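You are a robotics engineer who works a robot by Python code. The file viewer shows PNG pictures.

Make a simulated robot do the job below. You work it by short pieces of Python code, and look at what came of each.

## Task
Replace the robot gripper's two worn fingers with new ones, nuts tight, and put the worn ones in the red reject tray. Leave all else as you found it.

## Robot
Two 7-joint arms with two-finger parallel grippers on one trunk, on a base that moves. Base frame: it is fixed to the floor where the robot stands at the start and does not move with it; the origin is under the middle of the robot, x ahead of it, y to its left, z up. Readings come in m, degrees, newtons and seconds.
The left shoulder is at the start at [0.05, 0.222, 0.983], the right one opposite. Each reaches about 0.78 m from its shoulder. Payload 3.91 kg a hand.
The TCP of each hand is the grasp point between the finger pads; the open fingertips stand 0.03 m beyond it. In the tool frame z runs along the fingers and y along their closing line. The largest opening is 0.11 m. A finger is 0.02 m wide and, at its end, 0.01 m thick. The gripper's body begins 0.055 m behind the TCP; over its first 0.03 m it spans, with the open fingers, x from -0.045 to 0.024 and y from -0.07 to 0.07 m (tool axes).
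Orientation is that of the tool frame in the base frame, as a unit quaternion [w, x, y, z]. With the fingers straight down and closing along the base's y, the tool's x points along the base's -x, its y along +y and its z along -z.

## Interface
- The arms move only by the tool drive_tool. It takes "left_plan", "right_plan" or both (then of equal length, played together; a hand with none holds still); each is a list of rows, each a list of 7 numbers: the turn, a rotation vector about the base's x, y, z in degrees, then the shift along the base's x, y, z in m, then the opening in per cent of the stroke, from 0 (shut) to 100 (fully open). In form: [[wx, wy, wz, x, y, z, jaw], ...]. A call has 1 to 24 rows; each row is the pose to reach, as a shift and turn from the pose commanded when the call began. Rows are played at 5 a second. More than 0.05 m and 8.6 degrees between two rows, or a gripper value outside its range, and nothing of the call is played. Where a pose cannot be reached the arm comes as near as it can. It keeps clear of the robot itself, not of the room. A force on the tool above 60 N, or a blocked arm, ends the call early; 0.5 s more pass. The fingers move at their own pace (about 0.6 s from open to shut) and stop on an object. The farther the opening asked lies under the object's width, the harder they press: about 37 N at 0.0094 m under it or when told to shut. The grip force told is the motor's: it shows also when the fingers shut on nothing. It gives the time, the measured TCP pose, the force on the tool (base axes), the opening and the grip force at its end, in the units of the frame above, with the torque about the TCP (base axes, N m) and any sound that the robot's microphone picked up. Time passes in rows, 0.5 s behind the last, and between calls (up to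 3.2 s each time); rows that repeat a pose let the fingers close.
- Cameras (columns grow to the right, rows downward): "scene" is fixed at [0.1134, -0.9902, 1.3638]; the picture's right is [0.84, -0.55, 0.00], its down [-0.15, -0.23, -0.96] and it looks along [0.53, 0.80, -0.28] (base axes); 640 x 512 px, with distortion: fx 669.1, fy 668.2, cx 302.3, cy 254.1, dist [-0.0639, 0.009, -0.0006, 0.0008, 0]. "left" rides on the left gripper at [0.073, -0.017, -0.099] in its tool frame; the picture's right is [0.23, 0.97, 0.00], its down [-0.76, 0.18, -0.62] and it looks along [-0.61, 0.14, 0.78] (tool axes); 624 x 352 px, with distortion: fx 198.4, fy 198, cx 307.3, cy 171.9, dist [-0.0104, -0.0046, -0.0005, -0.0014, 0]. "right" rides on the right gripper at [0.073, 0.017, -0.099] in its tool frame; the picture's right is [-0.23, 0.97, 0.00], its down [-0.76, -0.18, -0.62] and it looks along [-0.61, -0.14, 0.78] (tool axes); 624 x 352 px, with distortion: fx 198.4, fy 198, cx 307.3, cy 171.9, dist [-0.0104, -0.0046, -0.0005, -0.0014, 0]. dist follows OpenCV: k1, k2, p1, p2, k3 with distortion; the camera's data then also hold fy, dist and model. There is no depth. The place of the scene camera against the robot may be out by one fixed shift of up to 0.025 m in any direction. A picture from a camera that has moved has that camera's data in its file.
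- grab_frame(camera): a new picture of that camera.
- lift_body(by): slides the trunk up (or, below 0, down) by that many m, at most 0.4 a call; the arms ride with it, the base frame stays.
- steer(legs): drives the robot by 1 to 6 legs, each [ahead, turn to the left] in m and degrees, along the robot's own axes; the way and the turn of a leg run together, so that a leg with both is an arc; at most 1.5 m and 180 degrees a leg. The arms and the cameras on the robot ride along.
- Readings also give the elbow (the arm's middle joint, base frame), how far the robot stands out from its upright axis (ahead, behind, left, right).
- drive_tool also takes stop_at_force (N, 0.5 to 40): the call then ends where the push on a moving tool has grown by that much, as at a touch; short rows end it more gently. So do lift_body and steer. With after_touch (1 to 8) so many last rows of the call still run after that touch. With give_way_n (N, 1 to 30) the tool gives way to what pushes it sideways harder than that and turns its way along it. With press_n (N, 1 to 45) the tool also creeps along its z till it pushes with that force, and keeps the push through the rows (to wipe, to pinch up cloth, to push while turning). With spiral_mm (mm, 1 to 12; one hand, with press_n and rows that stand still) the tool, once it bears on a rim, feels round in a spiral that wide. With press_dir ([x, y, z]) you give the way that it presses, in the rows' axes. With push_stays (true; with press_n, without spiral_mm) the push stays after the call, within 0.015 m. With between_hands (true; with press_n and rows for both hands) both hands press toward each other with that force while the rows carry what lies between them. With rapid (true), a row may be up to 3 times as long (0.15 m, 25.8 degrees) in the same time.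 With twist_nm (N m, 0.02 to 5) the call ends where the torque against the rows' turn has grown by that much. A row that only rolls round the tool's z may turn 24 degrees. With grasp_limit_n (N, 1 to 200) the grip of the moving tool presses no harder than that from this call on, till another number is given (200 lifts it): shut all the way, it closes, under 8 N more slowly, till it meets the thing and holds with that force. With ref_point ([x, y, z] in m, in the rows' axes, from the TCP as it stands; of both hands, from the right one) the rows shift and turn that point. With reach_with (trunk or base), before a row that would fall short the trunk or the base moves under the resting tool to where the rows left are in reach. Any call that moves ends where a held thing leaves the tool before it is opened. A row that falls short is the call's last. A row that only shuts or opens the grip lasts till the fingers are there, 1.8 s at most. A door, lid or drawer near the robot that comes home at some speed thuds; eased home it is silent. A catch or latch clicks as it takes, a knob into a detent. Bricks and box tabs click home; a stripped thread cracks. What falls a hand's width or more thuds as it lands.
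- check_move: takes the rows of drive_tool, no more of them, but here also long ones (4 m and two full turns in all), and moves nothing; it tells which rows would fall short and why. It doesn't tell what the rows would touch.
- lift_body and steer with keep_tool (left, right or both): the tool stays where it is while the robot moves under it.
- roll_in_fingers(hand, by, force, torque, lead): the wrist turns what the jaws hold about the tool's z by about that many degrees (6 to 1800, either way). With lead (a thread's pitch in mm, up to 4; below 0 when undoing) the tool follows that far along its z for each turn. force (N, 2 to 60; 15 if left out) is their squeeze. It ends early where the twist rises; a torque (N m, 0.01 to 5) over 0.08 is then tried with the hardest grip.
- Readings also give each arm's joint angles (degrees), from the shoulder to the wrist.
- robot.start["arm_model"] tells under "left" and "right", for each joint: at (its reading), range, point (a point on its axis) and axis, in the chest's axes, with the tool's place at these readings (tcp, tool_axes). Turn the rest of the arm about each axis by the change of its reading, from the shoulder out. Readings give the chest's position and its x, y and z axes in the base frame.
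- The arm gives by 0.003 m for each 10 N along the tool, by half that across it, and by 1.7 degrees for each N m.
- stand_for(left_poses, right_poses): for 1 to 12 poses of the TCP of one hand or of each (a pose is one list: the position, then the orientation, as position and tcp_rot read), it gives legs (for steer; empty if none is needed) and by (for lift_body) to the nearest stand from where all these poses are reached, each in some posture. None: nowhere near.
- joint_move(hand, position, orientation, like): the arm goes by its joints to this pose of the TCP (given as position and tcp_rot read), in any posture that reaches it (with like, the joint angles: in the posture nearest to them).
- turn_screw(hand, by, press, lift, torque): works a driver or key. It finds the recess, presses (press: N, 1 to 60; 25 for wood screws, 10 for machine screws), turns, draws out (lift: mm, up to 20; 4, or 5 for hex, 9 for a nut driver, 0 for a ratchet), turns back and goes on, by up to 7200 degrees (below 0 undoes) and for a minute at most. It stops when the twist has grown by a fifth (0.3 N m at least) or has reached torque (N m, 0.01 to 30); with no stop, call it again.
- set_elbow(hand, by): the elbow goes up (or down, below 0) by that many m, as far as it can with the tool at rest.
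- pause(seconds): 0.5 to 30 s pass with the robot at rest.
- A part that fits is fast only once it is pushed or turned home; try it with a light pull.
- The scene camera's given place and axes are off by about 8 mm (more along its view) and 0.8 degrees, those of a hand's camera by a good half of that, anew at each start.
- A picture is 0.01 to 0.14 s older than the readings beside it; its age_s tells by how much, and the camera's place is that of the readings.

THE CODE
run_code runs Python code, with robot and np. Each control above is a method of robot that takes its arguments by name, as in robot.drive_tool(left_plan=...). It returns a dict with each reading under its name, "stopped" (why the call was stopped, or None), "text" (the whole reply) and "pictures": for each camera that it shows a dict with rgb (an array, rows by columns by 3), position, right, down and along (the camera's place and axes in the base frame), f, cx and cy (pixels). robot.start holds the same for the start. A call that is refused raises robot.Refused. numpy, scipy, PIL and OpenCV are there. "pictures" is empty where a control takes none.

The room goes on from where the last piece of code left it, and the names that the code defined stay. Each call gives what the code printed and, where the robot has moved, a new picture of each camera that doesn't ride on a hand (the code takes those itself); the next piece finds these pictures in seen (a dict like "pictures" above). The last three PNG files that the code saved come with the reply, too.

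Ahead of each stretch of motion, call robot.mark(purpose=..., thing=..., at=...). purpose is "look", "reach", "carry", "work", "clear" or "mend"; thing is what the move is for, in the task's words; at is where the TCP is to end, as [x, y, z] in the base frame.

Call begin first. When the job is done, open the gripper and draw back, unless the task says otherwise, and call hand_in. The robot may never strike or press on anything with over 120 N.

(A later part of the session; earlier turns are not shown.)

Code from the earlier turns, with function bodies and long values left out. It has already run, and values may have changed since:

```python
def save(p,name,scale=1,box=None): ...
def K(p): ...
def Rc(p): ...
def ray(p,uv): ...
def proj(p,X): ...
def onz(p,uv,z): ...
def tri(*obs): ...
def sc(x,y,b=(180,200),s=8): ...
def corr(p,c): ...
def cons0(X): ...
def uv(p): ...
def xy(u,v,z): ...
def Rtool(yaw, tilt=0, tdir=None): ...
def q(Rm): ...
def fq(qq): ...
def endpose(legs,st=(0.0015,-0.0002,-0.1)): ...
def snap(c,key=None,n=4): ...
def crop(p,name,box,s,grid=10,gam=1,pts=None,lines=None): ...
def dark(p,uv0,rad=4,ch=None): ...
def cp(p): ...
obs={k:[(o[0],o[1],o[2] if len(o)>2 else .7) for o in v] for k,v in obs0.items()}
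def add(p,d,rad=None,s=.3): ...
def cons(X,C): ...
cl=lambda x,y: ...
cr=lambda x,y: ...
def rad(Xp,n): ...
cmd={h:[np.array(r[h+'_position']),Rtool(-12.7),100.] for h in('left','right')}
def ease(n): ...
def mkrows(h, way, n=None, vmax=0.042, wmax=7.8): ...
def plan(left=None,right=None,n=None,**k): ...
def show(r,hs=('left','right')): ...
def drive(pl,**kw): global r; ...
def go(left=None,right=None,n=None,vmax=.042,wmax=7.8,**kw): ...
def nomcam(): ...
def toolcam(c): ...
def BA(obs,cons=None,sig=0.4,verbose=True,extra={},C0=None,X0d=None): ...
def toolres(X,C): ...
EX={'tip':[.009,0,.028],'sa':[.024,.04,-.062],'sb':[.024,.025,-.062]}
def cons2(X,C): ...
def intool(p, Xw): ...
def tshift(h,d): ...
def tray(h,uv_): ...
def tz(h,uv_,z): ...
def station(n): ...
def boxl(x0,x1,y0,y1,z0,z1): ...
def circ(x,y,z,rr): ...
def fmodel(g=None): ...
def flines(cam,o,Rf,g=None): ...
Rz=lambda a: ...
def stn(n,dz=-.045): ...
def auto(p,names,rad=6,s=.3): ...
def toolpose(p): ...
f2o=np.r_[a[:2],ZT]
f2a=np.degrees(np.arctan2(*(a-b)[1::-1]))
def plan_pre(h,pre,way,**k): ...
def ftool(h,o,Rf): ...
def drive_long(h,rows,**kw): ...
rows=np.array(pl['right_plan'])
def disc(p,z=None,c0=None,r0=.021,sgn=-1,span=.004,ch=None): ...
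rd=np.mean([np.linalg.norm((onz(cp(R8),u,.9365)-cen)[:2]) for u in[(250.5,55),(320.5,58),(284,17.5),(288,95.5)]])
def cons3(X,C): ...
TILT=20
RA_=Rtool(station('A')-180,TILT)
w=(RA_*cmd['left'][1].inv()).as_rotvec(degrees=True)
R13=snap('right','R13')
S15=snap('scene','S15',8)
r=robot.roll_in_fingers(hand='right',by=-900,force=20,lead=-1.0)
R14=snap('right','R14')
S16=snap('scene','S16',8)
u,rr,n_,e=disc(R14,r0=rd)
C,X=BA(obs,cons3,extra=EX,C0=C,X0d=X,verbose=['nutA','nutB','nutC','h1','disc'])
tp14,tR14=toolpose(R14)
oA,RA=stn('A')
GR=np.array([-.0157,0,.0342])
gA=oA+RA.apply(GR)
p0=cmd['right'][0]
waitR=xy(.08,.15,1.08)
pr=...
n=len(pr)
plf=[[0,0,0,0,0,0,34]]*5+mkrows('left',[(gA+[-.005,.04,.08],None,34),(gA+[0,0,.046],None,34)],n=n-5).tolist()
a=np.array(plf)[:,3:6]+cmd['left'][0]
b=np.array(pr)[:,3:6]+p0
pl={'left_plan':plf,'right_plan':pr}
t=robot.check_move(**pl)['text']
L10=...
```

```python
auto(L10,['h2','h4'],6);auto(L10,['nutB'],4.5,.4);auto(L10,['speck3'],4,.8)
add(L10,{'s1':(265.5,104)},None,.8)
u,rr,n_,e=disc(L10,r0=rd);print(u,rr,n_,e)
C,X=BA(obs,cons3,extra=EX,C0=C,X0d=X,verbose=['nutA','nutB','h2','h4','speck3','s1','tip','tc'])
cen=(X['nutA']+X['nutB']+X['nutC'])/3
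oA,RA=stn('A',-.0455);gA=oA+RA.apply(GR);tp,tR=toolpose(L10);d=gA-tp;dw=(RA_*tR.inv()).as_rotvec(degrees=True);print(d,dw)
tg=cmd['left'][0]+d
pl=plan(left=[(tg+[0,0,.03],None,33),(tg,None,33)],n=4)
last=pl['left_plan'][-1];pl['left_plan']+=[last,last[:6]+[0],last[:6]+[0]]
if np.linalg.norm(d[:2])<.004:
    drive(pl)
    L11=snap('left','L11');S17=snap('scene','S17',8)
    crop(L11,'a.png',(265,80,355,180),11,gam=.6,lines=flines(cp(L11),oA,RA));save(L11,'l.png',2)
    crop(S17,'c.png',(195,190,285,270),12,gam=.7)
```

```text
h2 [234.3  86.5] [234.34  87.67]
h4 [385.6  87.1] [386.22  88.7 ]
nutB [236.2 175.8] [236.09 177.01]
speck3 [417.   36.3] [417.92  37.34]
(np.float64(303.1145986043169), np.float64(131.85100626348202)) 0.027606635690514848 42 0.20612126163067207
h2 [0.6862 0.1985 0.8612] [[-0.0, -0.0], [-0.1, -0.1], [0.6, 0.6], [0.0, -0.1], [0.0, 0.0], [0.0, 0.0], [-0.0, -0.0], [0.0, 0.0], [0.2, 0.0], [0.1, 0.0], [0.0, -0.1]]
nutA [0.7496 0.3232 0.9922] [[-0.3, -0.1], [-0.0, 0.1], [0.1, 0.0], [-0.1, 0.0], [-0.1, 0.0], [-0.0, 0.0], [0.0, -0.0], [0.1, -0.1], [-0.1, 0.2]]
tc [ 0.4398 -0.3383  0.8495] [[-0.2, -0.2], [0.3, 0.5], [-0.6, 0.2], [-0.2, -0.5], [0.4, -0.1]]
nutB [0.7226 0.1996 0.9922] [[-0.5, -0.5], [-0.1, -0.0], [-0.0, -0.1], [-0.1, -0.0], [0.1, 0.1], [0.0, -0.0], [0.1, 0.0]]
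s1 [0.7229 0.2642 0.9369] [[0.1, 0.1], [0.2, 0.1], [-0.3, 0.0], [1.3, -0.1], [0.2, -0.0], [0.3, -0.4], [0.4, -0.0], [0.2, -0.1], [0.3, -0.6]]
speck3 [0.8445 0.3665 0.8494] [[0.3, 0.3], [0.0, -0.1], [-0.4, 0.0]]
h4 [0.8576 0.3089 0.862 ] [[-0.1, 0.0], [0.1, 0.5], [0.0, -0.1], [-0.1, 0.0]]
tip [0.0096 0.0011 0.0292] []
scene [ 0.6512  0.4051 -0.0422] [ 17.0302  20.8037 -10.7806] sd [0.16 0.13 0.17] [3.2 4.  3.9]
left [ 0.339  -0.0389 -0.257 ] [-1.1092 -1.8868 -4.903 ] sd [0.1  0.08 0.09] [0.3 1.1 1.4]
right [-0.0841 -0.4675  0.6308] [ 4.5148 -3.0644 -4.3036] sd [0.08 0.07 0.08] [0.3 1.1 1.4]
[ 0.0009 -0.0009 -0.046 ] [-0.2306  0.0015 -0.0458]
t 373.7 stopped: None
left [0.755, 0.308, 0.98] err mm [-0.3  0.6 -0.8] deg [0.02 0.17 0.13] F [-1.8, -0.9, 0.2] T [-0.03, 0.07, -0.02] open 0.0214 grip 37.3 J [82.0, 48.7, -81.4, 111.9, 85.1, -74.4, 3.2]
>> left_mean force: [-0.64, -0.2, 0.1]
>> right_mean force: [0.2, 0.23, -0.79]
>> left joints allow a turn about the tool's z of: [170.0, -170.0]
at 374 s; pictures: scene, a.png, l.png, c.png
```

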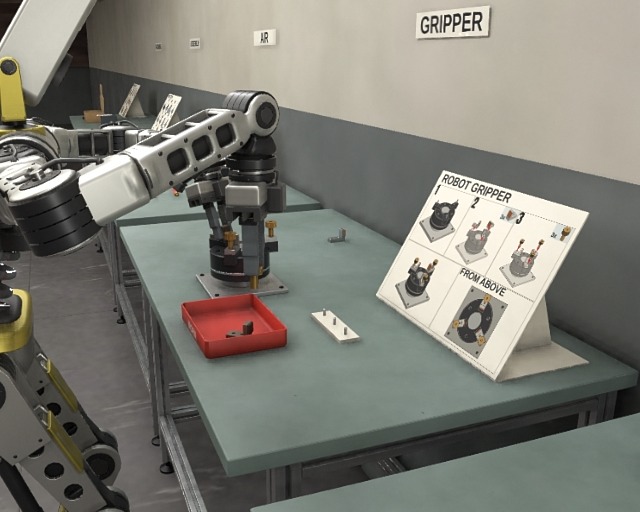

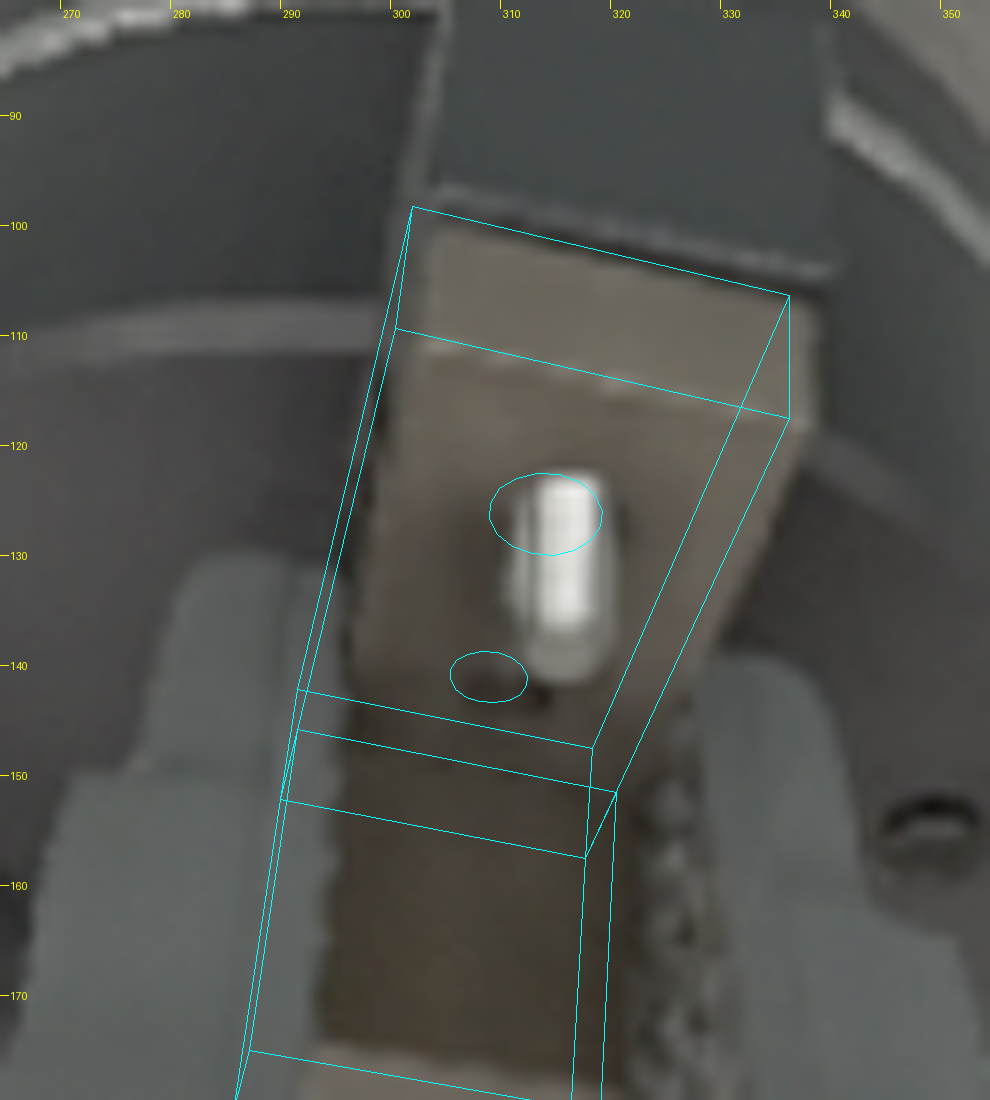

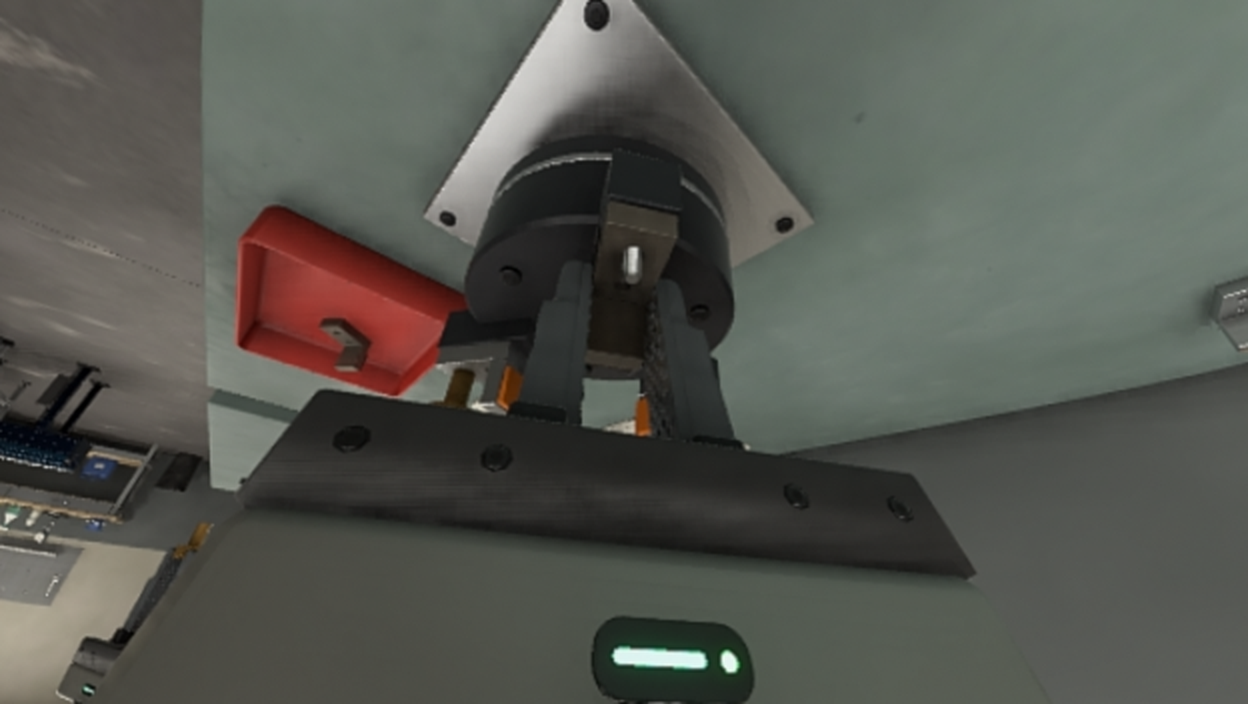

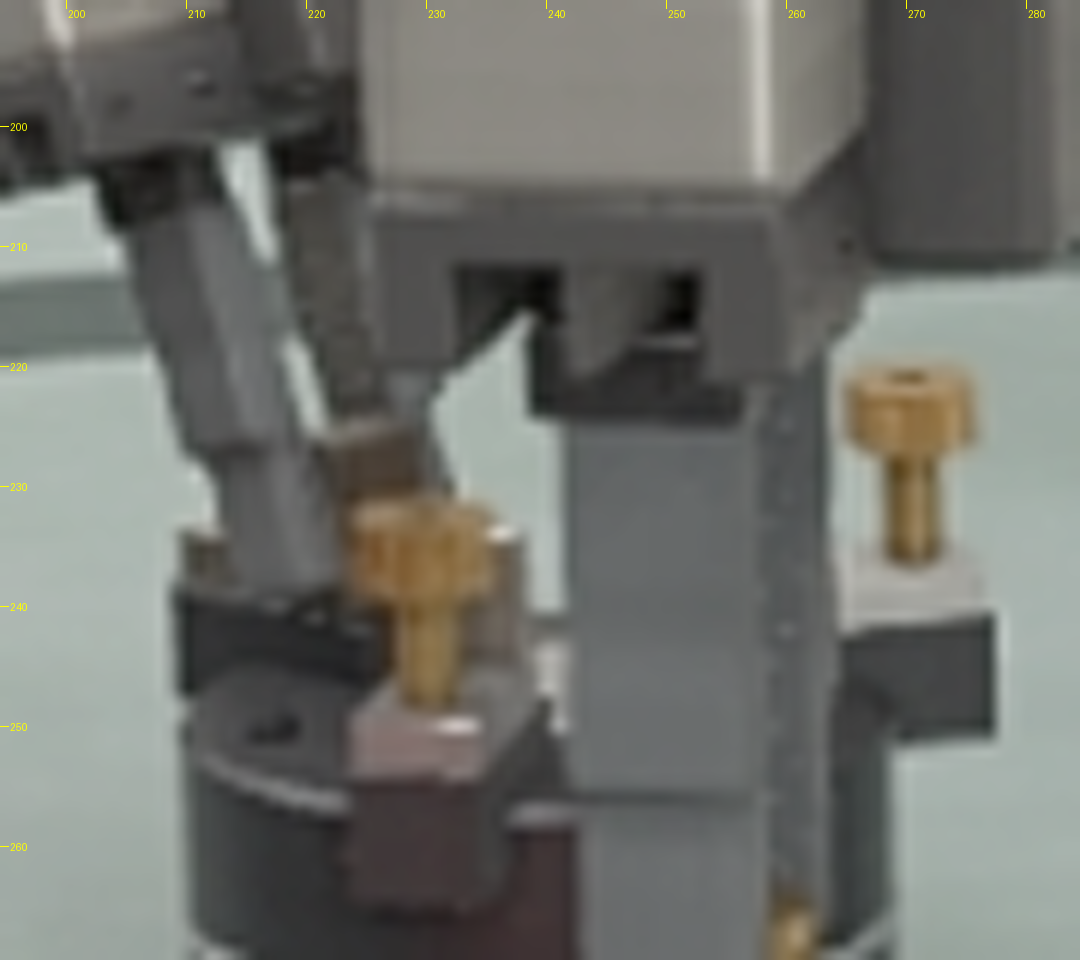

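```python
refA=dict(p=cmd['left'][0].copy(),R=cmd['left'][1],pic=L11,read=np.array(r['left_position']),rot=r['left_tcp_rot'])
auto(L11,['h2','h4'],6);auto(L11,['h1'],10);auto(L11,['speck3'],4,.8)
p0=cmd['left'][0];tA=xy(.108,.442,.893);R2_=Rtool(-12.8,TILT);w=(R2_*cmd['left'][1].inv()).as_rotvec(degrees=True);print(w)
pl=plan_pre('left',[[0,0,0,0,0,.008,0],[0,0,0,0,0,.028,0]],[(p0+[-.012,-.015,.07],w*.05,0),(xy(.108,.49,1.05),w*.9,0),(np.r_[tA[:2],1.0],w,0),(tA,w,0)])
rows=np.array(pl['left_plan']);print(np.round([np.r_[uv(x[3:6]+p0),x[2]] for x in rows],3))
t=robot.check_move(**pl)['text'];print(t)
```

```text
h2 [222.3 109.5] [223.58 109.05]
h4 [391.1 112.7] [391.84 111.86]
Traceback (most recent call last):
  File "code50", line 3, in <module>
    auto(L11,['h2','h4'],6);auto(L11,['h1'],10);auto(L11,['speck3'],4,.8)
                            ~~~~^^^^^^^^^^^^^^^
  File "code25", line 4, in auto
    u0=proj(cp(p),X[n])[0];u=dark(p,u0,rad);u=dark(p,u,rad);print(n,np.round(u0,1),np.array(u));obs[n].append((p,u,s))
                             ~~~~^^^^^^^^^^
  File "code11", line 8, in dark
    rr=np.hypot(xx-u,yy-v);bg=np.median(w[(rr>rad-1)&(rr<=rad+.5)]);lo=w[rr<=rad].min()
                                        ~^^^^^^^^^^^^^^^^^^^^^^^^^
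IndexError: boolean index did not match indexed array along axis 0; size of axis is 0 but size of corresponding boolean axis is 23
at 374 s; pictures: none, as the robot has not moved
```

```python
_dark=dark
def dark(p,uv0,rad=4,ch=None):
    pp={'rgb':np.pad(p['rgb'],((20,20),(20,20),(0,0)),mode='edge')}
    u=_dark(pp,(uv0[0]+20,uv0[1]+20),rad,ch);return (round(u[0]-20,2),round(u[1]-20,2))
auto(L11,['h1'],10,.5);auto(L11,['speck3'],4,.8)
p0=cmd['left'][0];tA=xy(.108,.442,.893);R2_=Rtool(-12.8,TILT);w=(R2_*cmd['left'][1].inv()).as_rotvec(degrees=True);print(w)
pl=plan_pre('left',[[0,0,0,0,0,.008,0],[0,0,0,0,0,.028,0]],[(p0+[-.012,-.015,.07],w*.05,0),(xy(.108,.49,1.05),w*.9,0),(np.r_[tA[:2],1.0],w,0),(tA,w,0)])
rows=np.array(pl['left_plan']);print(np.round([np.r_[uv(x[3:6]+p0),x[2]] for x in rows],3))
t=robot.check_move(**pl)['text'];print(t)
```

```text
h1 [295.8   7. ] [298.06   5.67]
speck3 [428.3  59. ] [429.13  58.6 ]
[-0.     -0.     59.5134]
[[ 0.163  0.703  0.989  0.   ]
 [ 0.163  0.703  1.009  0.   ]
 [ 0.159  0.696  1.027  1.262]
 [ 0.151  0.67   1.046  7.319]
 [ 0.144  0.641  1.05  14.594]
 [ 0.137  0.613  1.05  21.869]
 [ 0.13   0.585  1.05  29.144]
 [ 0.124  0.556  1.05  36.419]
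 [ 0.117  0.527  1.049 43.694]
 [ 0.111  0.497  1.043 50.969]
 [ 0.108  0.465  1.024 56.654]
 [ 0.108  0.446  0.991 59.057]
 [ 0.108  0.442  0.952 59.503]
 [ 0.108  0.442  0.913 59.513]
 [ 0.108  0.442  0.893 59.513]]
every row is in reach
at 374 s; pictures: scene
```

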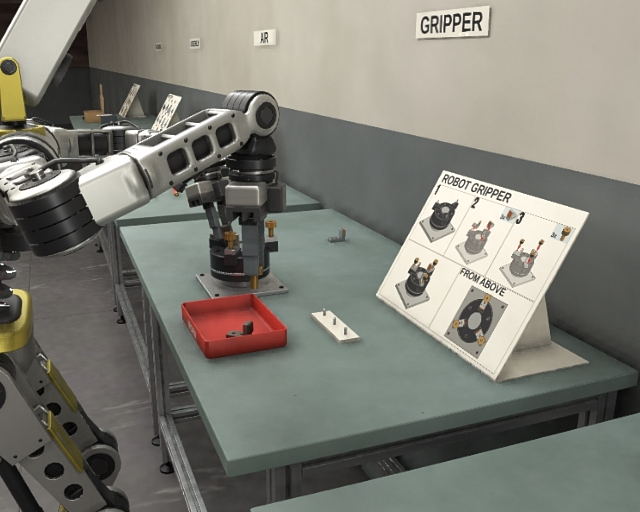

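```python
robot.mark(purpose='carry',thing="second worn finger",at=list(tA-[0,0,.008]))
drive(pl)
L12=snap('left','L12')
if not r['stopped']:
    drive({'left_plan':[[0,0,0,0,0,-.004,0],[0,0,0,0,0,-.008,0],[0,0,0,0,0,-.012,0]]},stop_at_force=3)
L13=snap('left','L13');save(L13,'l.png',2);crop(L12,'a.png',(275,90,355,195),10,gam=.6)
```

```text
t 377.2 stopped: None
left [0.6427, 0.0648, 0.892] err mm [-1.3  0.1 -1. ] deg [-0.07  0.19  0.07] F [0.0, -0.5, 0.1] T [0.01, -0.04, -0.02] open 0.0214 grip 37.0 J [82.0, -9.6, -100.8, 86.1, 62.7, -82.9, 100.0]
>> left joints allow a turn about the tool's z of: [270.0, -110.0]
t 378.4 stopped: stopped in row 3 (left hand): the force on the tool changed by as much as was asked; the commanded pose now lies on the row's line, as far along as the tool got
left [0.6442, 0.0658, 0.8862] err mm [0. 0. 0.] deg [0. 0. 0.] F [0.6, 0.2, 0.2] T [0.04, -0.02, 0.0] open 0.0214 grip 37.3 J [81.2, -9.5, -101.4, 85.8, 62.0, -82.3, 100.0]
>> left joints allow a turn about the tool's z of: [280.0, -110.0]
>> stopped in row 3 (left hand): the force on the tool changed by as much as was asked; the commanded pose now lies on the row's line, as far along as the tool got
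at 378 s; pictures: scene, l.png, a.png
```

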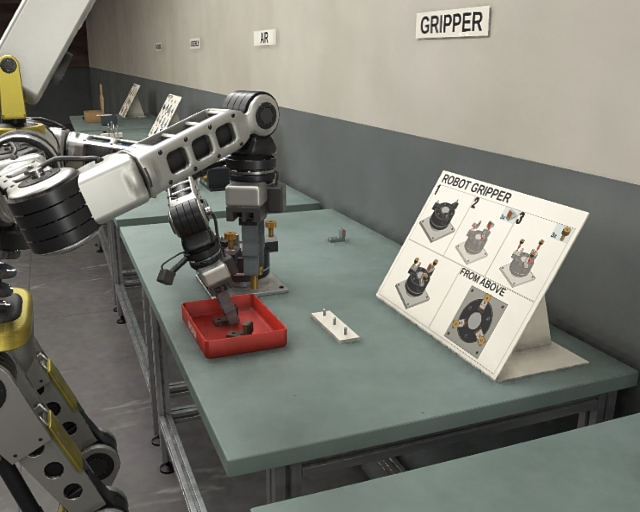

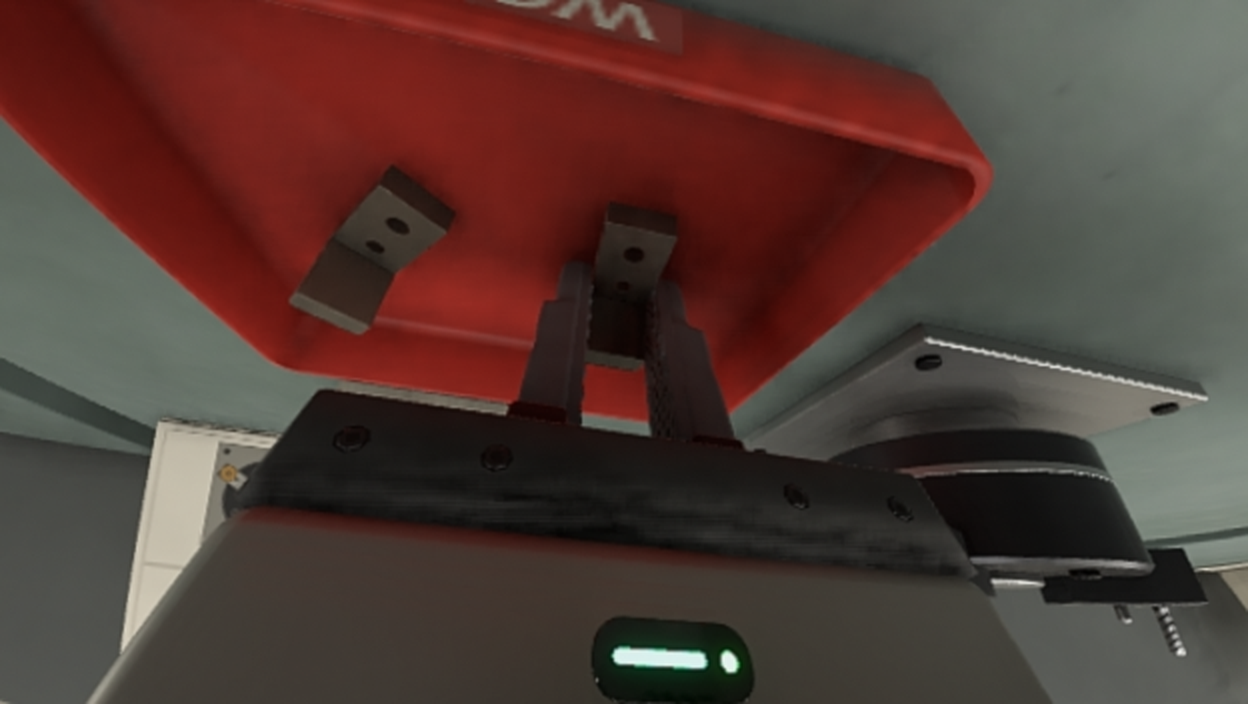

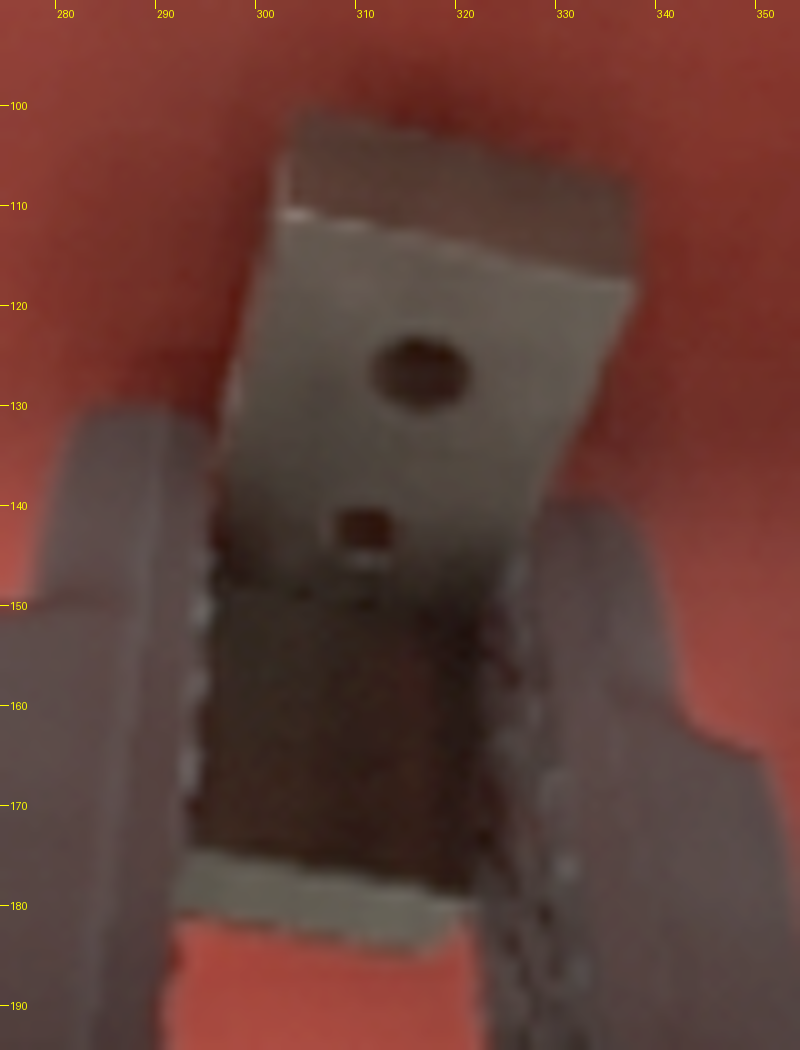

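```python
p0=cmd['left'][0];rest=xy(.10,.86,1.08)
robot.mark(purpose='clear',thing="second worn finger",at=list(rest))
pl=plan_pre('left',[[0,0,0,0,0,0,33],[0,0,0,0,0,0,33],[0,0,0,0,0,.015,33],[0,0,0,0,0,.05,33]],[(np.r_[p0[:2],1.05],None,34),(xy(.10,.52,1.08),[0,0,5],34),(rest,[0,0,25],34)])
print(np.round([uv(np.array(x[3:6])+p0) for x in pl['left_plan']],3))
t=robot.check_move(**pl)['text'];print(t)
if t.startswith('every'):
    drive(pl)
    g2=f2o+Rz(f2a).apply(GR);print(g2,uv(g2))
    robot.mark(purpose='reach',thing="second new finger",at=list(g2))
    r=robot.steer(legs=[[0,-93],[-0.20,0],[0,23]]);print(r['text'])
    print(uv(np.r_[r['robot x, y, heading'][:2],0]))
    L14=snap('left','L14');save(L14,'l.png',2);R15=snap('right','R15');save(R15,'r.png',2)
```

```text
[[0.108 0.443 0.886]
 [0.108 0.443 0.886]
 [0.108 0.443 0.901]
 [0.108 0.443 0.936]
 [0.108 0.443 0.956]
 [0.108 0.443 0.997]
 [0.107 0.448 1.037]
 [0.104 0.477 1.063]
 [0.102 0.516 1.074]
 [0.101 0.556 1.078]
 [0.1   0.597 1.079]
 [0.1   0.637 1.08 ]
 [0.1   0.678 1.08 ]
 [0.1   0.718 1.08 ]
 [0.1   0.759 1.08 ]
 [0.1   0.799 1.08 ]
 [0.1   0.84  1.08 ]
 [0.1   0.86  1.08 ]]
every row is in reach
t 382.7 stopped: None
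left [0.7279, 0.4729, 1.0809] err mm [-0.9 -1.2  0.9] deg [ 0.12 -0.3  -0.16] F [-0.5, -0.1, -0.8] T [0.01, 0.01, 0.0] open 0.0376 grip 0.0 J [97.0, 70.0, -77.6, 129.6, 83.8, -100.8, 82.0]
>> left joints allow a turn about the tool's z of: [250.0, -90.0]
[1.1777 0.4394 0.8825] [0.5454 0.9257 0.8825]
t: 389.5
left_position: [0.6808, 0.1309, 1.0821]
left_tcp_rot: [0.154, 0.472, 0.864, -0.084]
left_ft_force: [-0.1, 0.0, -0.3]
left_ft_torque: [0.01, 0.0, -0.05]
left_opening: 0.0376
left_gripper_force: 0.0
left_joint angles: [97.0, 69.7, -77.5, 129.5, 83.8, -101.2, 82.7]
left_elbow: [0.8592, 0.3612, 1.1897]
right_position: [-0.0246, 0.0607, 1.0818]
right_tcp_rot: [-0.002, 0.829, 0.559, -0.006]
right_ft_force: [0.1, -0.2, -0.4]
right_ft_torque: [0.02, -0.02, 0.0]
right_opening: 0.0236
right_gripper_force: 35.5
right_joint angles: [99.5, 83.8, -80.6, 106.8, -84.0, 107.8, -126.7]
right_elbow: [-0.1485, 0.3064, 1.1824]
trunk travel left (down, up): [-0.413, 0.07]
robot x, y, heading: [0.3534, 0.4721, -82.5]
stands out: [0.408, 0.293, 0.558, 0.575]
chest position: [0.3494, 0.4706, 1.1706]
chest axes: [[0.1268, -0.9919, 0.0], [0.9919, 0.1268, 0.0003], [-0.0003, 0.0, 1.0]]
[-0.2656  0.7749  0.    ]
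at 390 s; pictures: scene, l.png, r.png
```

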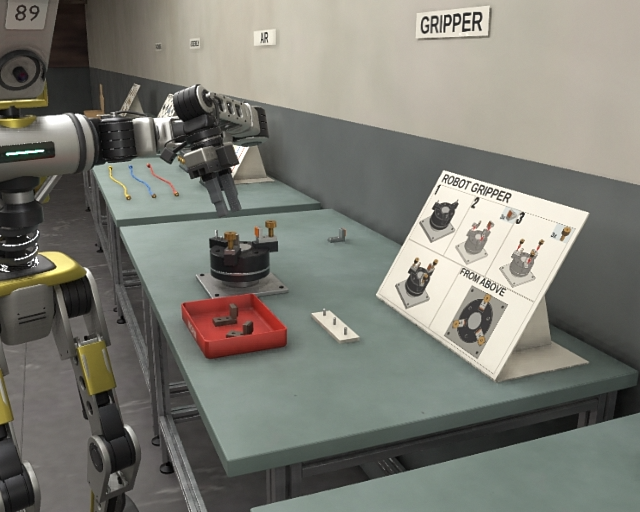

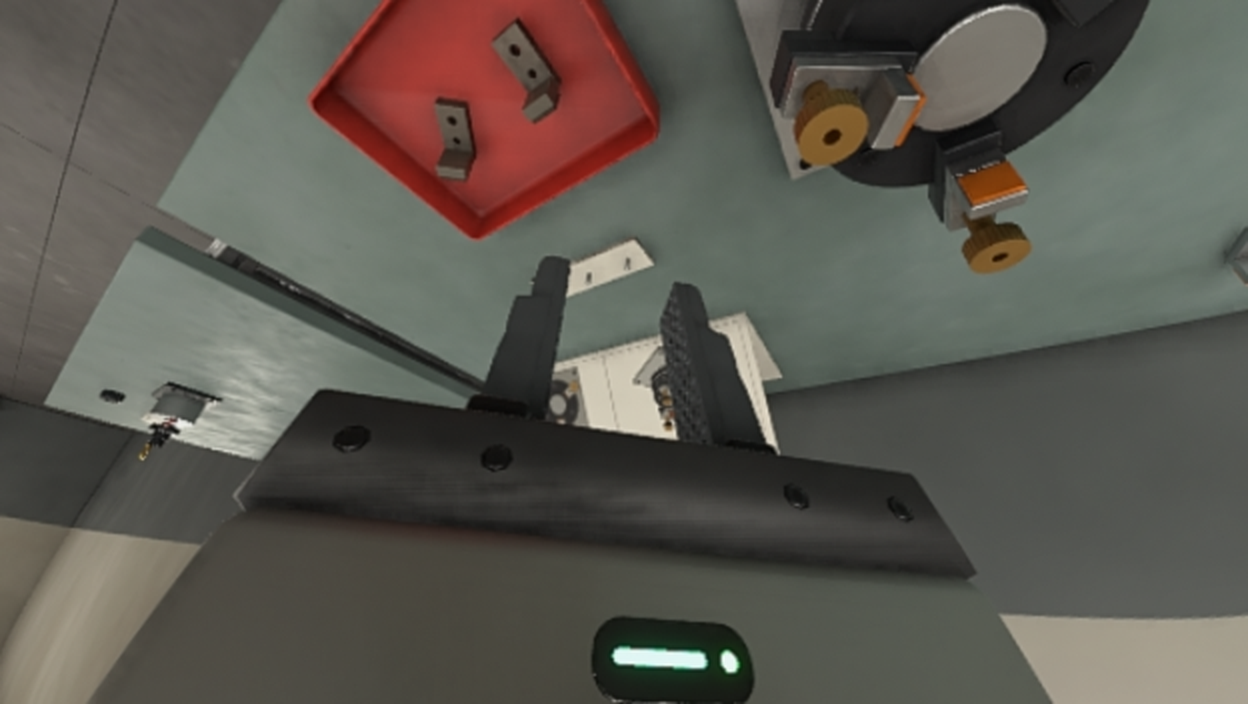

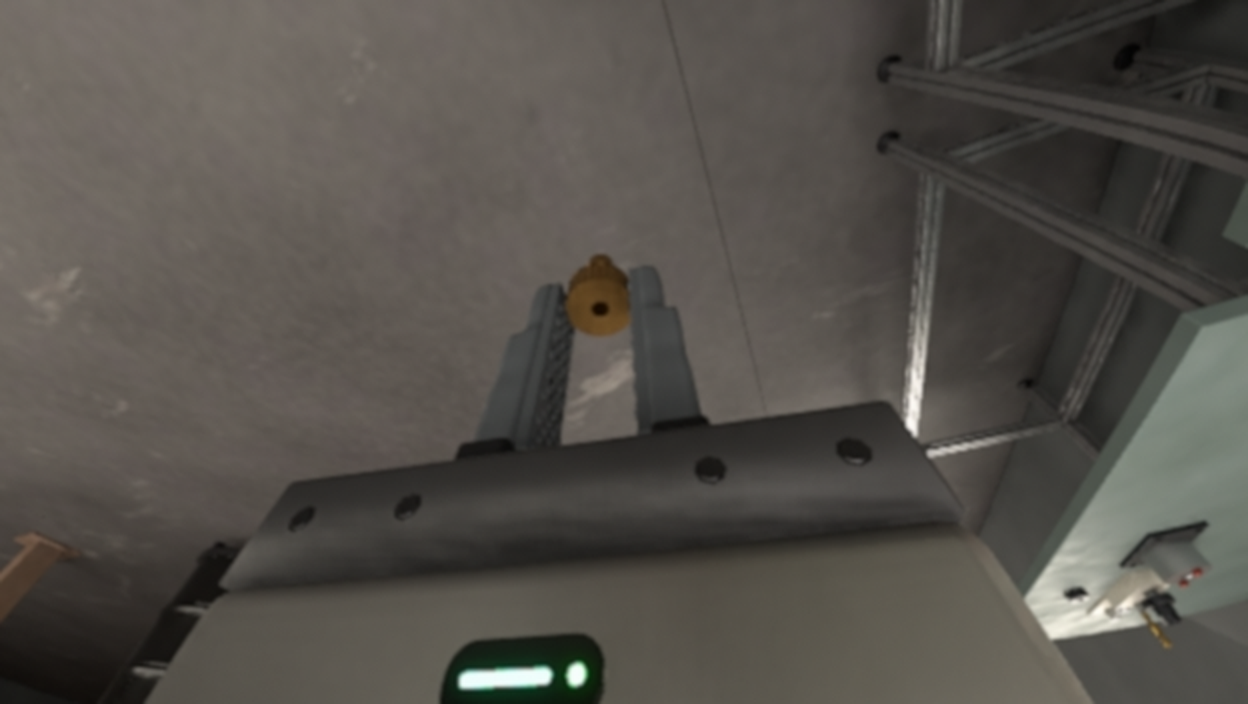

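```python
for h in('left','right'): cmd[h]=[np.array(r[h+'_position']),fq(r[h+'_tcp_rot']),cmd[h][2]]
for n in['nutB','nutC']: u=proj(cp(L14),X[n])[0];print(n,u,dark(L14,u,6))
R2_=Rtool(f2a-180,TILT);p0=cmd['left'][0];w=(R2_*cmd['left'][1].inv()).as_rotvec(degrees=True)
way=[(xy(.36,.80,1.075),w*.7,34),(g2+[-.02,-.005,.10],w,35),(g2+[0,0,.048],w,35)]
pl=plan(left=way);rows=pl['left_plan'];print(len(rows),np.round([uv(np.array(x[3:6])+p0) for x in rows],3))
t=robot.check_move(left_plan=rows+[rows[-1][:5]+[rows[-1][5]-.048,35]])['text'];print(t)
if t.startswith('every'):
    drive(pl);print(r['left_elbow'])
    L15=snap('left','L15');save(L15,'l.png',2)
    crop(L15,'a.png',(275,50,365,150),10,gam=.8,lines=flines(cp(L15),f2o,Rz(f2a)))
```

```text
nutB [415.4982  67.4256] (np.float64(415.69), np.float64(68.0))
nutC [499.231 127.522] (np.float64(499.4), np.float64(128.23))
17 [[0.142 0.53  1.082]
 [0.167 0.561 1.081]
 [0.192 0.592 1.08 ]
 [0.217 0.623 1.079]
 [0.242 0.654 1.079]
 [0.267 0.685 1.078]
 [0.293 0.716 1.076]
 [0.319 0.746 1.074]
 [0.346 0.775 1.068]
 [0.373 0.803 1.061]
 [0.402 0.828 1.05 ]
 [0.432 0.85  1.035]
 [0.462 0.871 1.019]
 [0.491 0.891 1.001]
 [0.519 0.911 0.981]
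 [0.539 0.922 0.949]
 [0.545 0.926 0.93 ]]
every row is in reach
t 393.4 stopped: None
left [1.1759, 0.4395, 0.9285] err mm [-1.8  0.1 -2. ] deg [-0.19  0.09  0.07] F [-0.3, 0.0, -0.9] T [-0.03, -0.01, 0.03] open 0.0376 grip 0.0 J [102.1, 109.9, -107.6, 53.4, 85.3, -63.2, 15.6]
>> left joints allow a turn about the tool's z of: [180.0, -160.0]
[0.8499, 0.566, 1.1431]
at 393 s; pictures: scene, l.png, a.png
```

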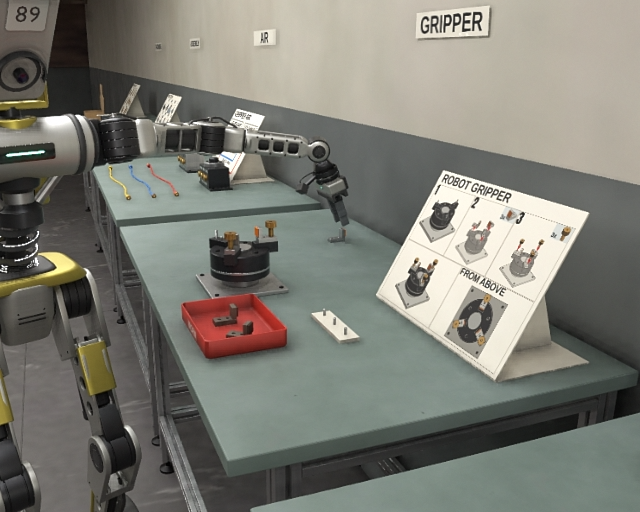

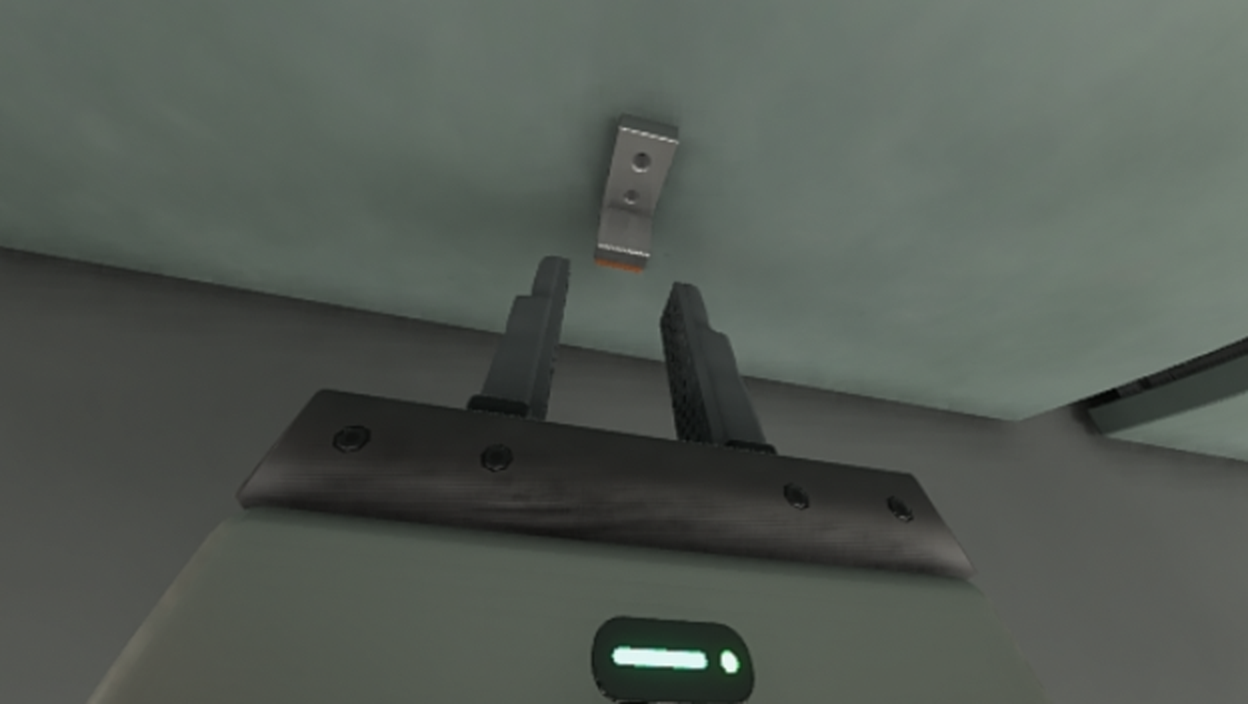

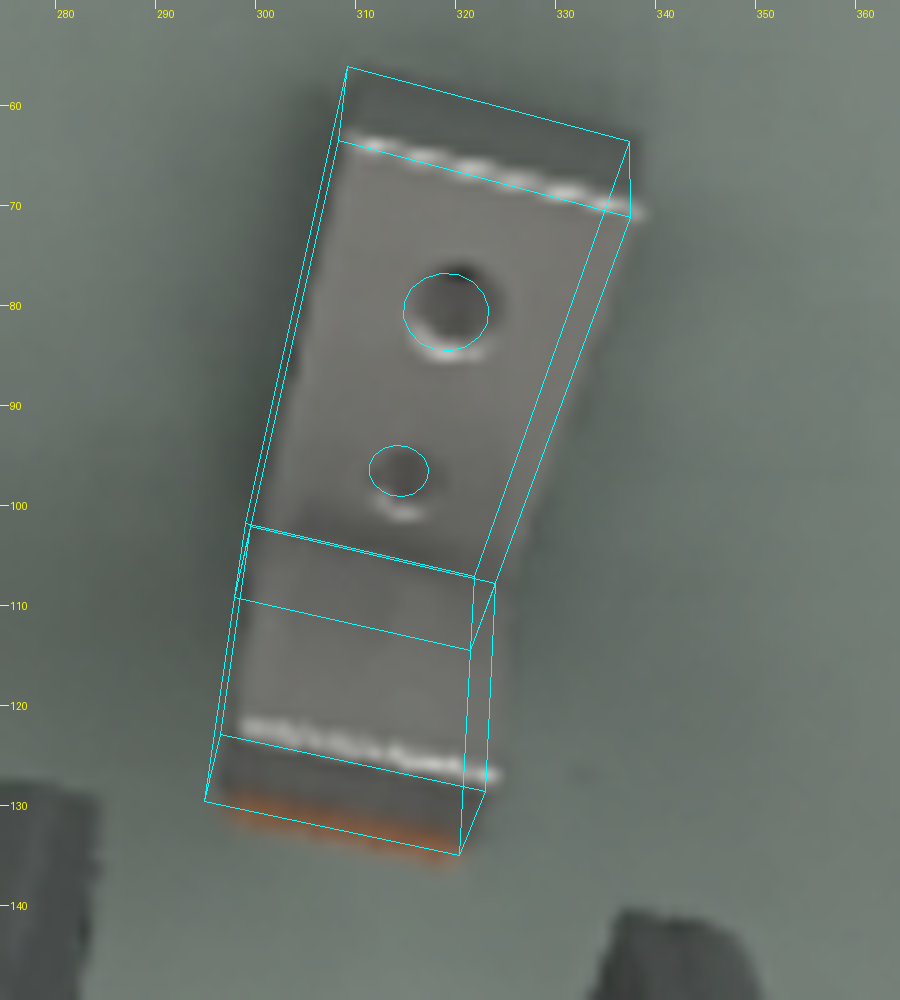

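```python
C,X=BA(obs,cons3,extra=EX,C0=C,X0d=X,verbose=['nutA','h1','h2','h4','tc'])
cen=(X['nutA']+X['nutB']+X['nutC'])/3;ZT=X['tc'][2]
oA,RA=stn('A',-.0455);tp11,tR11=toolpose(L11);relA=RA.inv().apply(tp11-oA);print('rel',relA,oA[2]-ZT)
hw=dark(L12,(316.5,126.8),7);pw=dark(L12,(311,142.3),4.5);print(hw,pw)
# worn finger's hole in world by the seat pose, as a check
def inhand(uv_,tp,tR,z):
    o,d=tray('left',uv_);o=tp+tR.apply(o);d=tR.apply(d);return o+d*(z-o[2])/d[2]
print('worn hole/pin in station frame',RA.inv().apply(inhand(hw,tp11,tR11,oA[2]+.01)-oA),RA.inv().apply(inhand(pw,tp11,tR11,oA[2]+.01)-oA))
tp,tR=toolpose(L15);print(tp,r['left_position'])
a=inhand((320.2,80.6),tp,tR,ZT+.01);b=inhand((315.2,97.6),tp,tR,ZT+.01);c=inhand((311.2,124.5),tp,tR,ZT+.035)
print(np.degrees(np.arctan2(*(a-b)[1::-1]))%360,np.degrees(np.arctan2(*(a-c)[1::-1]))%360,np.linalg.norm(a-b),np.linalg.norm((a-c)[:2]),f2a)
g2=np.r_[a[:2],ZT]+Rz(f2a).apply([relA[0],0,relA[2]]);d=g2-tp;print(d)
```

```text
h1 [0.7169 0.3395 0.8603] [[0.1, 0.1], [-0.1, -0.2], [0.4, 0.4], [0.2, -0.1], [-0.1, -0.1], [0.2, 0.1], [-0.0, -0.2], [0.1, -0.1], [0.0, -0.0], [-0.5, 0.4]]
h2 [0.6863 0.1985 0.8605] [[0.0, -0.0], [-0.1, -0.1], [0.6, 0.6], [0.0, -0.1], [0.0, 0.0], [0.1, 0.0], [-0.0, 0.0], [0.0, 0.0], [0.2, 0.0], [0.1, 0.0], [0.1, -0.1], [-0.1, -0.1]]
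nutA [0.7497 0.3233 0.9916] [[-0.3, -0.1], [-0.0, 0.1], [0.1, 0.1], [-0.1, 0.0], [-0.1, 0.0], [-0.0, 0.0], [0.0, -0.0], [0.1, -0.1], [-0.1, 0.2]]
tc [ 0.4397 -0.3383  0.8488] [[-0.2, -0.2], [0.3, 0.5], [-0.6, 0.2], [-0.2, -0.5], [0.4, -0.1]]
h4 [0.8579 0.3087 0.8605] [[-0.0, 0.1], [0.1, 0.3], [0.1, -0.0], [-0.2, -0.1], [0.2, 0.0]]
scene [ 0.6598  0.3967 -0.0466] [ 16.8982  21.2484 -10.75  ] sd [0.16 0.13 0.17] [3.2 3.9 3.9]
left [ 0.3285 -0.0409 -0.2483] [-1.1469 -2.2294 -4.4398] sd [0.1  0.08 0.09] [0.3 1.  1.3]
right [-0.0935 -0.4584  0.6203] [ 4.5528 -3.4258 -3.8437] sd [0.08 0.07 0.07] [0.3 1.  1.3]
rel [-0.0167 -0.0009  0.0337] 0.09724838639005473
(np.float64(316.78), np.float64(126.89)) (np.float64(311.1), np.float64(143.2))
worn hole/pin in station frame [-0.0012 -0.0008  0.01  ] [-0.0181 -0.0011  0.01  ]
[1.1783 0.44   0.9297] [1.1759, 0.4395, 0.9285]
167.58969566745142 166.81963161561265 0.015999038124617827 0.022311145175409542 167.18844027879686
[-0.0004 -0.0001 -0.0472]
at 393 s; pictures: none, as the robot has not moved
```

```python
g2=np.r_[a[:2],ZT]+Rz(f2a).apply([-.0155,0,0]);d=g2-tp;d[2]=-.0465;print(d)
tg=cmd['left'][0]+d
pl=plan(left=[(tg+[0,0,.03],None,33),(tg,None,33)],n=4)
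last=pl['left_plan'][-1];pl['left_plan']+=[last,last[:6]+[0],last[:6]+[0]]
drive(pl)
L16=snap('left','L16')
crop(L16,'a.png',(275,90,355,195),10,gam=.6,pts=[hw,pw,(303,111),(338,118),(292.5,174.3),(321.5,179.3)])
crop(L12,'b.png',(275,90,355,195),10,gam=.6,pts=[hw,pw,(303,111),(338,118),(292.5,174.3),(321.5,179.3)])
```

```text
[-0.0016  0.0002 -0.0465]
t 395.3 stopped: None
left [1.1764, 0.4389, 0.8829] err mm [ 0.3 -0.7 -1.1] deg [-0.06  0.08 -0.02] F [-0.1, -0.3, 0.0] T [0.0, 0.04, 0.0] open 0.0213 grip 37.0 J [109.2, 108.6, -122.6, 50.0, 89.7, -55.6, 14.5]
>> left_mean force: [0.16, 0.05, 0.08]
>> right_mean force: [-0.07, -0.11, -0.61]
>> left joints allow a turn about the tool's z of: [180.0, -150.0]
at 395 s; pictures: scene, a.png, b.png
```

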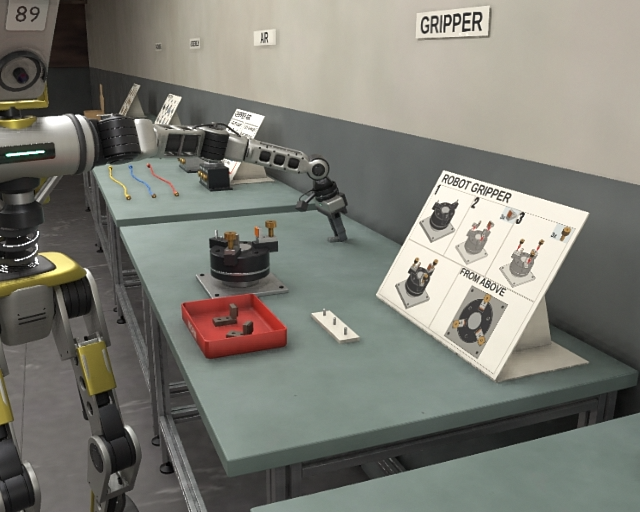

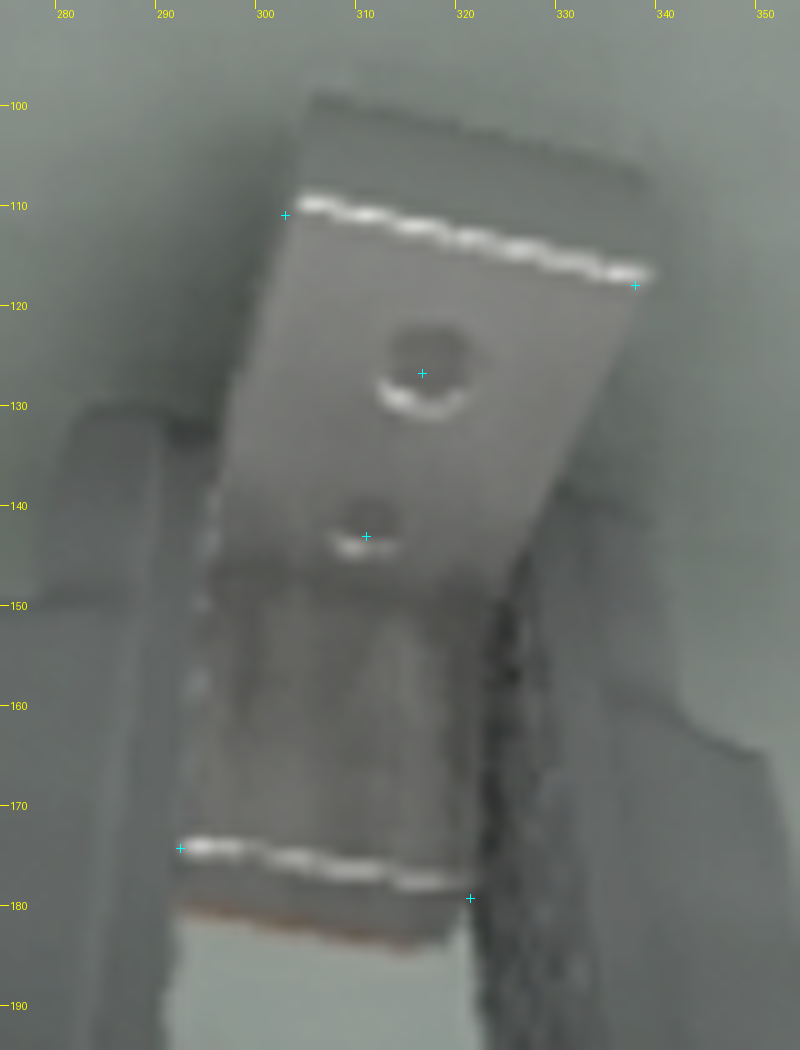

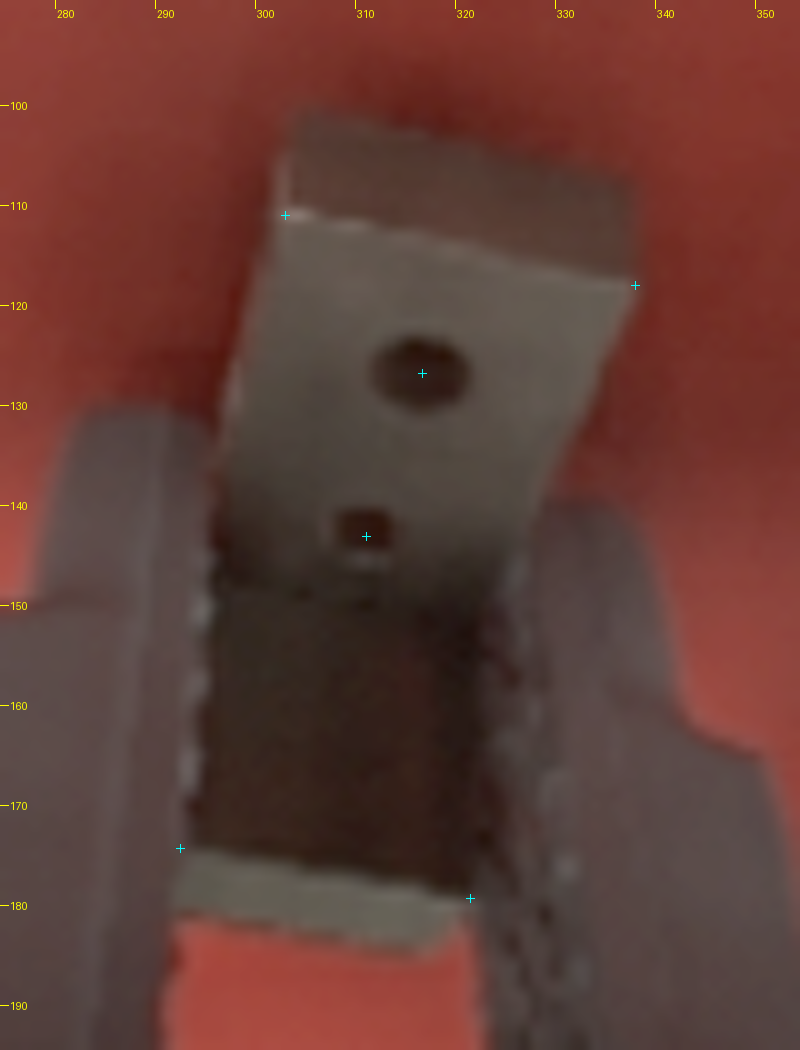

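```python
p0=cmd['left'][0];mid=xy(.33,.86,1.04)
robot.mark(purpose='carry',thing="second new finger",at=list(refA['p']))
pl=plan(left=[(p0+[0,0,.055],None,0),(mid,[0,0,-25],0)])
t=robot.check_move(**pl)['text'];print(t)
if t.startswith('every'):
    drive(pl)
    r=robot.steer(legs=[[0,57]],keep_tool='left');print(r['text'])
    print(uv(np.r_[r['robot x, y, heading'][:2],0]))
    for h in('left','right'): cmd[h]=[np.array(r[h+'_position']),fq(r[h+'_tcp_rot']),0.]
    L17=snap('left','L17');save(L17,'l.png',2)
```

```text
every row is in reach
t 397.5 stopped: None
left [0.9508, 0.4233, 1.0398] err mm [-2.3  0.2 -0.2] deg [-0.06  0.04 -0.14] F [-0.1, -0.4, -0.4] T [0.02, 0.01, 0.0] open 0.0213 grip 37.0 J [94.6, 142.7, -79.9, 119.9, 85.9, -84.4, 21.6]
>> left joints allow a turn about the tool's z of: [190.0, -150.0]
t: 406.1
left_position: [0.9509, 0.4197, 1.0402]
left_tcp_rot: [0.164, 0.321, 0.931, -0.056]
left_ft_force: [0.6, -0.3, -0.4]
left_ft_torque: [0.0, 0.0, 0.01]
left_opening: 0.0213
left_gripper_force: 36.6
left_joint angles: [92.1, 43.9, -84.4, 87.3, 80.7, -80.1, 31.8]
left_elbow: [0.7812, 0.7197, 1.184]
right_position: [0.487, -0.0676, 1.0811]
right_tcp_rot: [0.0, 0.466, 0.885, -0.006]
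right_ft_force: [0.2, 0.1, -0.2]
right_ft_torque: [-0.02, -0.01, 0.01]
right_opening: 0.0236
right_gripper_force: 35.9
right_joint angles: [98.2, 83.6, -79.5, 106.8, -84.2, 107.9, -126.6]
right_elbow: [0.2164, -0.041, 1.1835]
trunk travel left (down, up): [-0.414, 0.069]
robot x, y, heading: [0.3463, 0.4715, -26.0]
stands out: [0.587, 0.293, 0.479, 0.575]
chest position: [0.3496, 0.4707, 1.1717]
chest axes: [[0.8981, -0.4397, 0.0], [0.4397, 0.8981, 0.0001], [0.0, -0.0001, 1.0]]
[-0.2724  0.7728  0.    ]
at 406 s; pictures: scene, l.png
```

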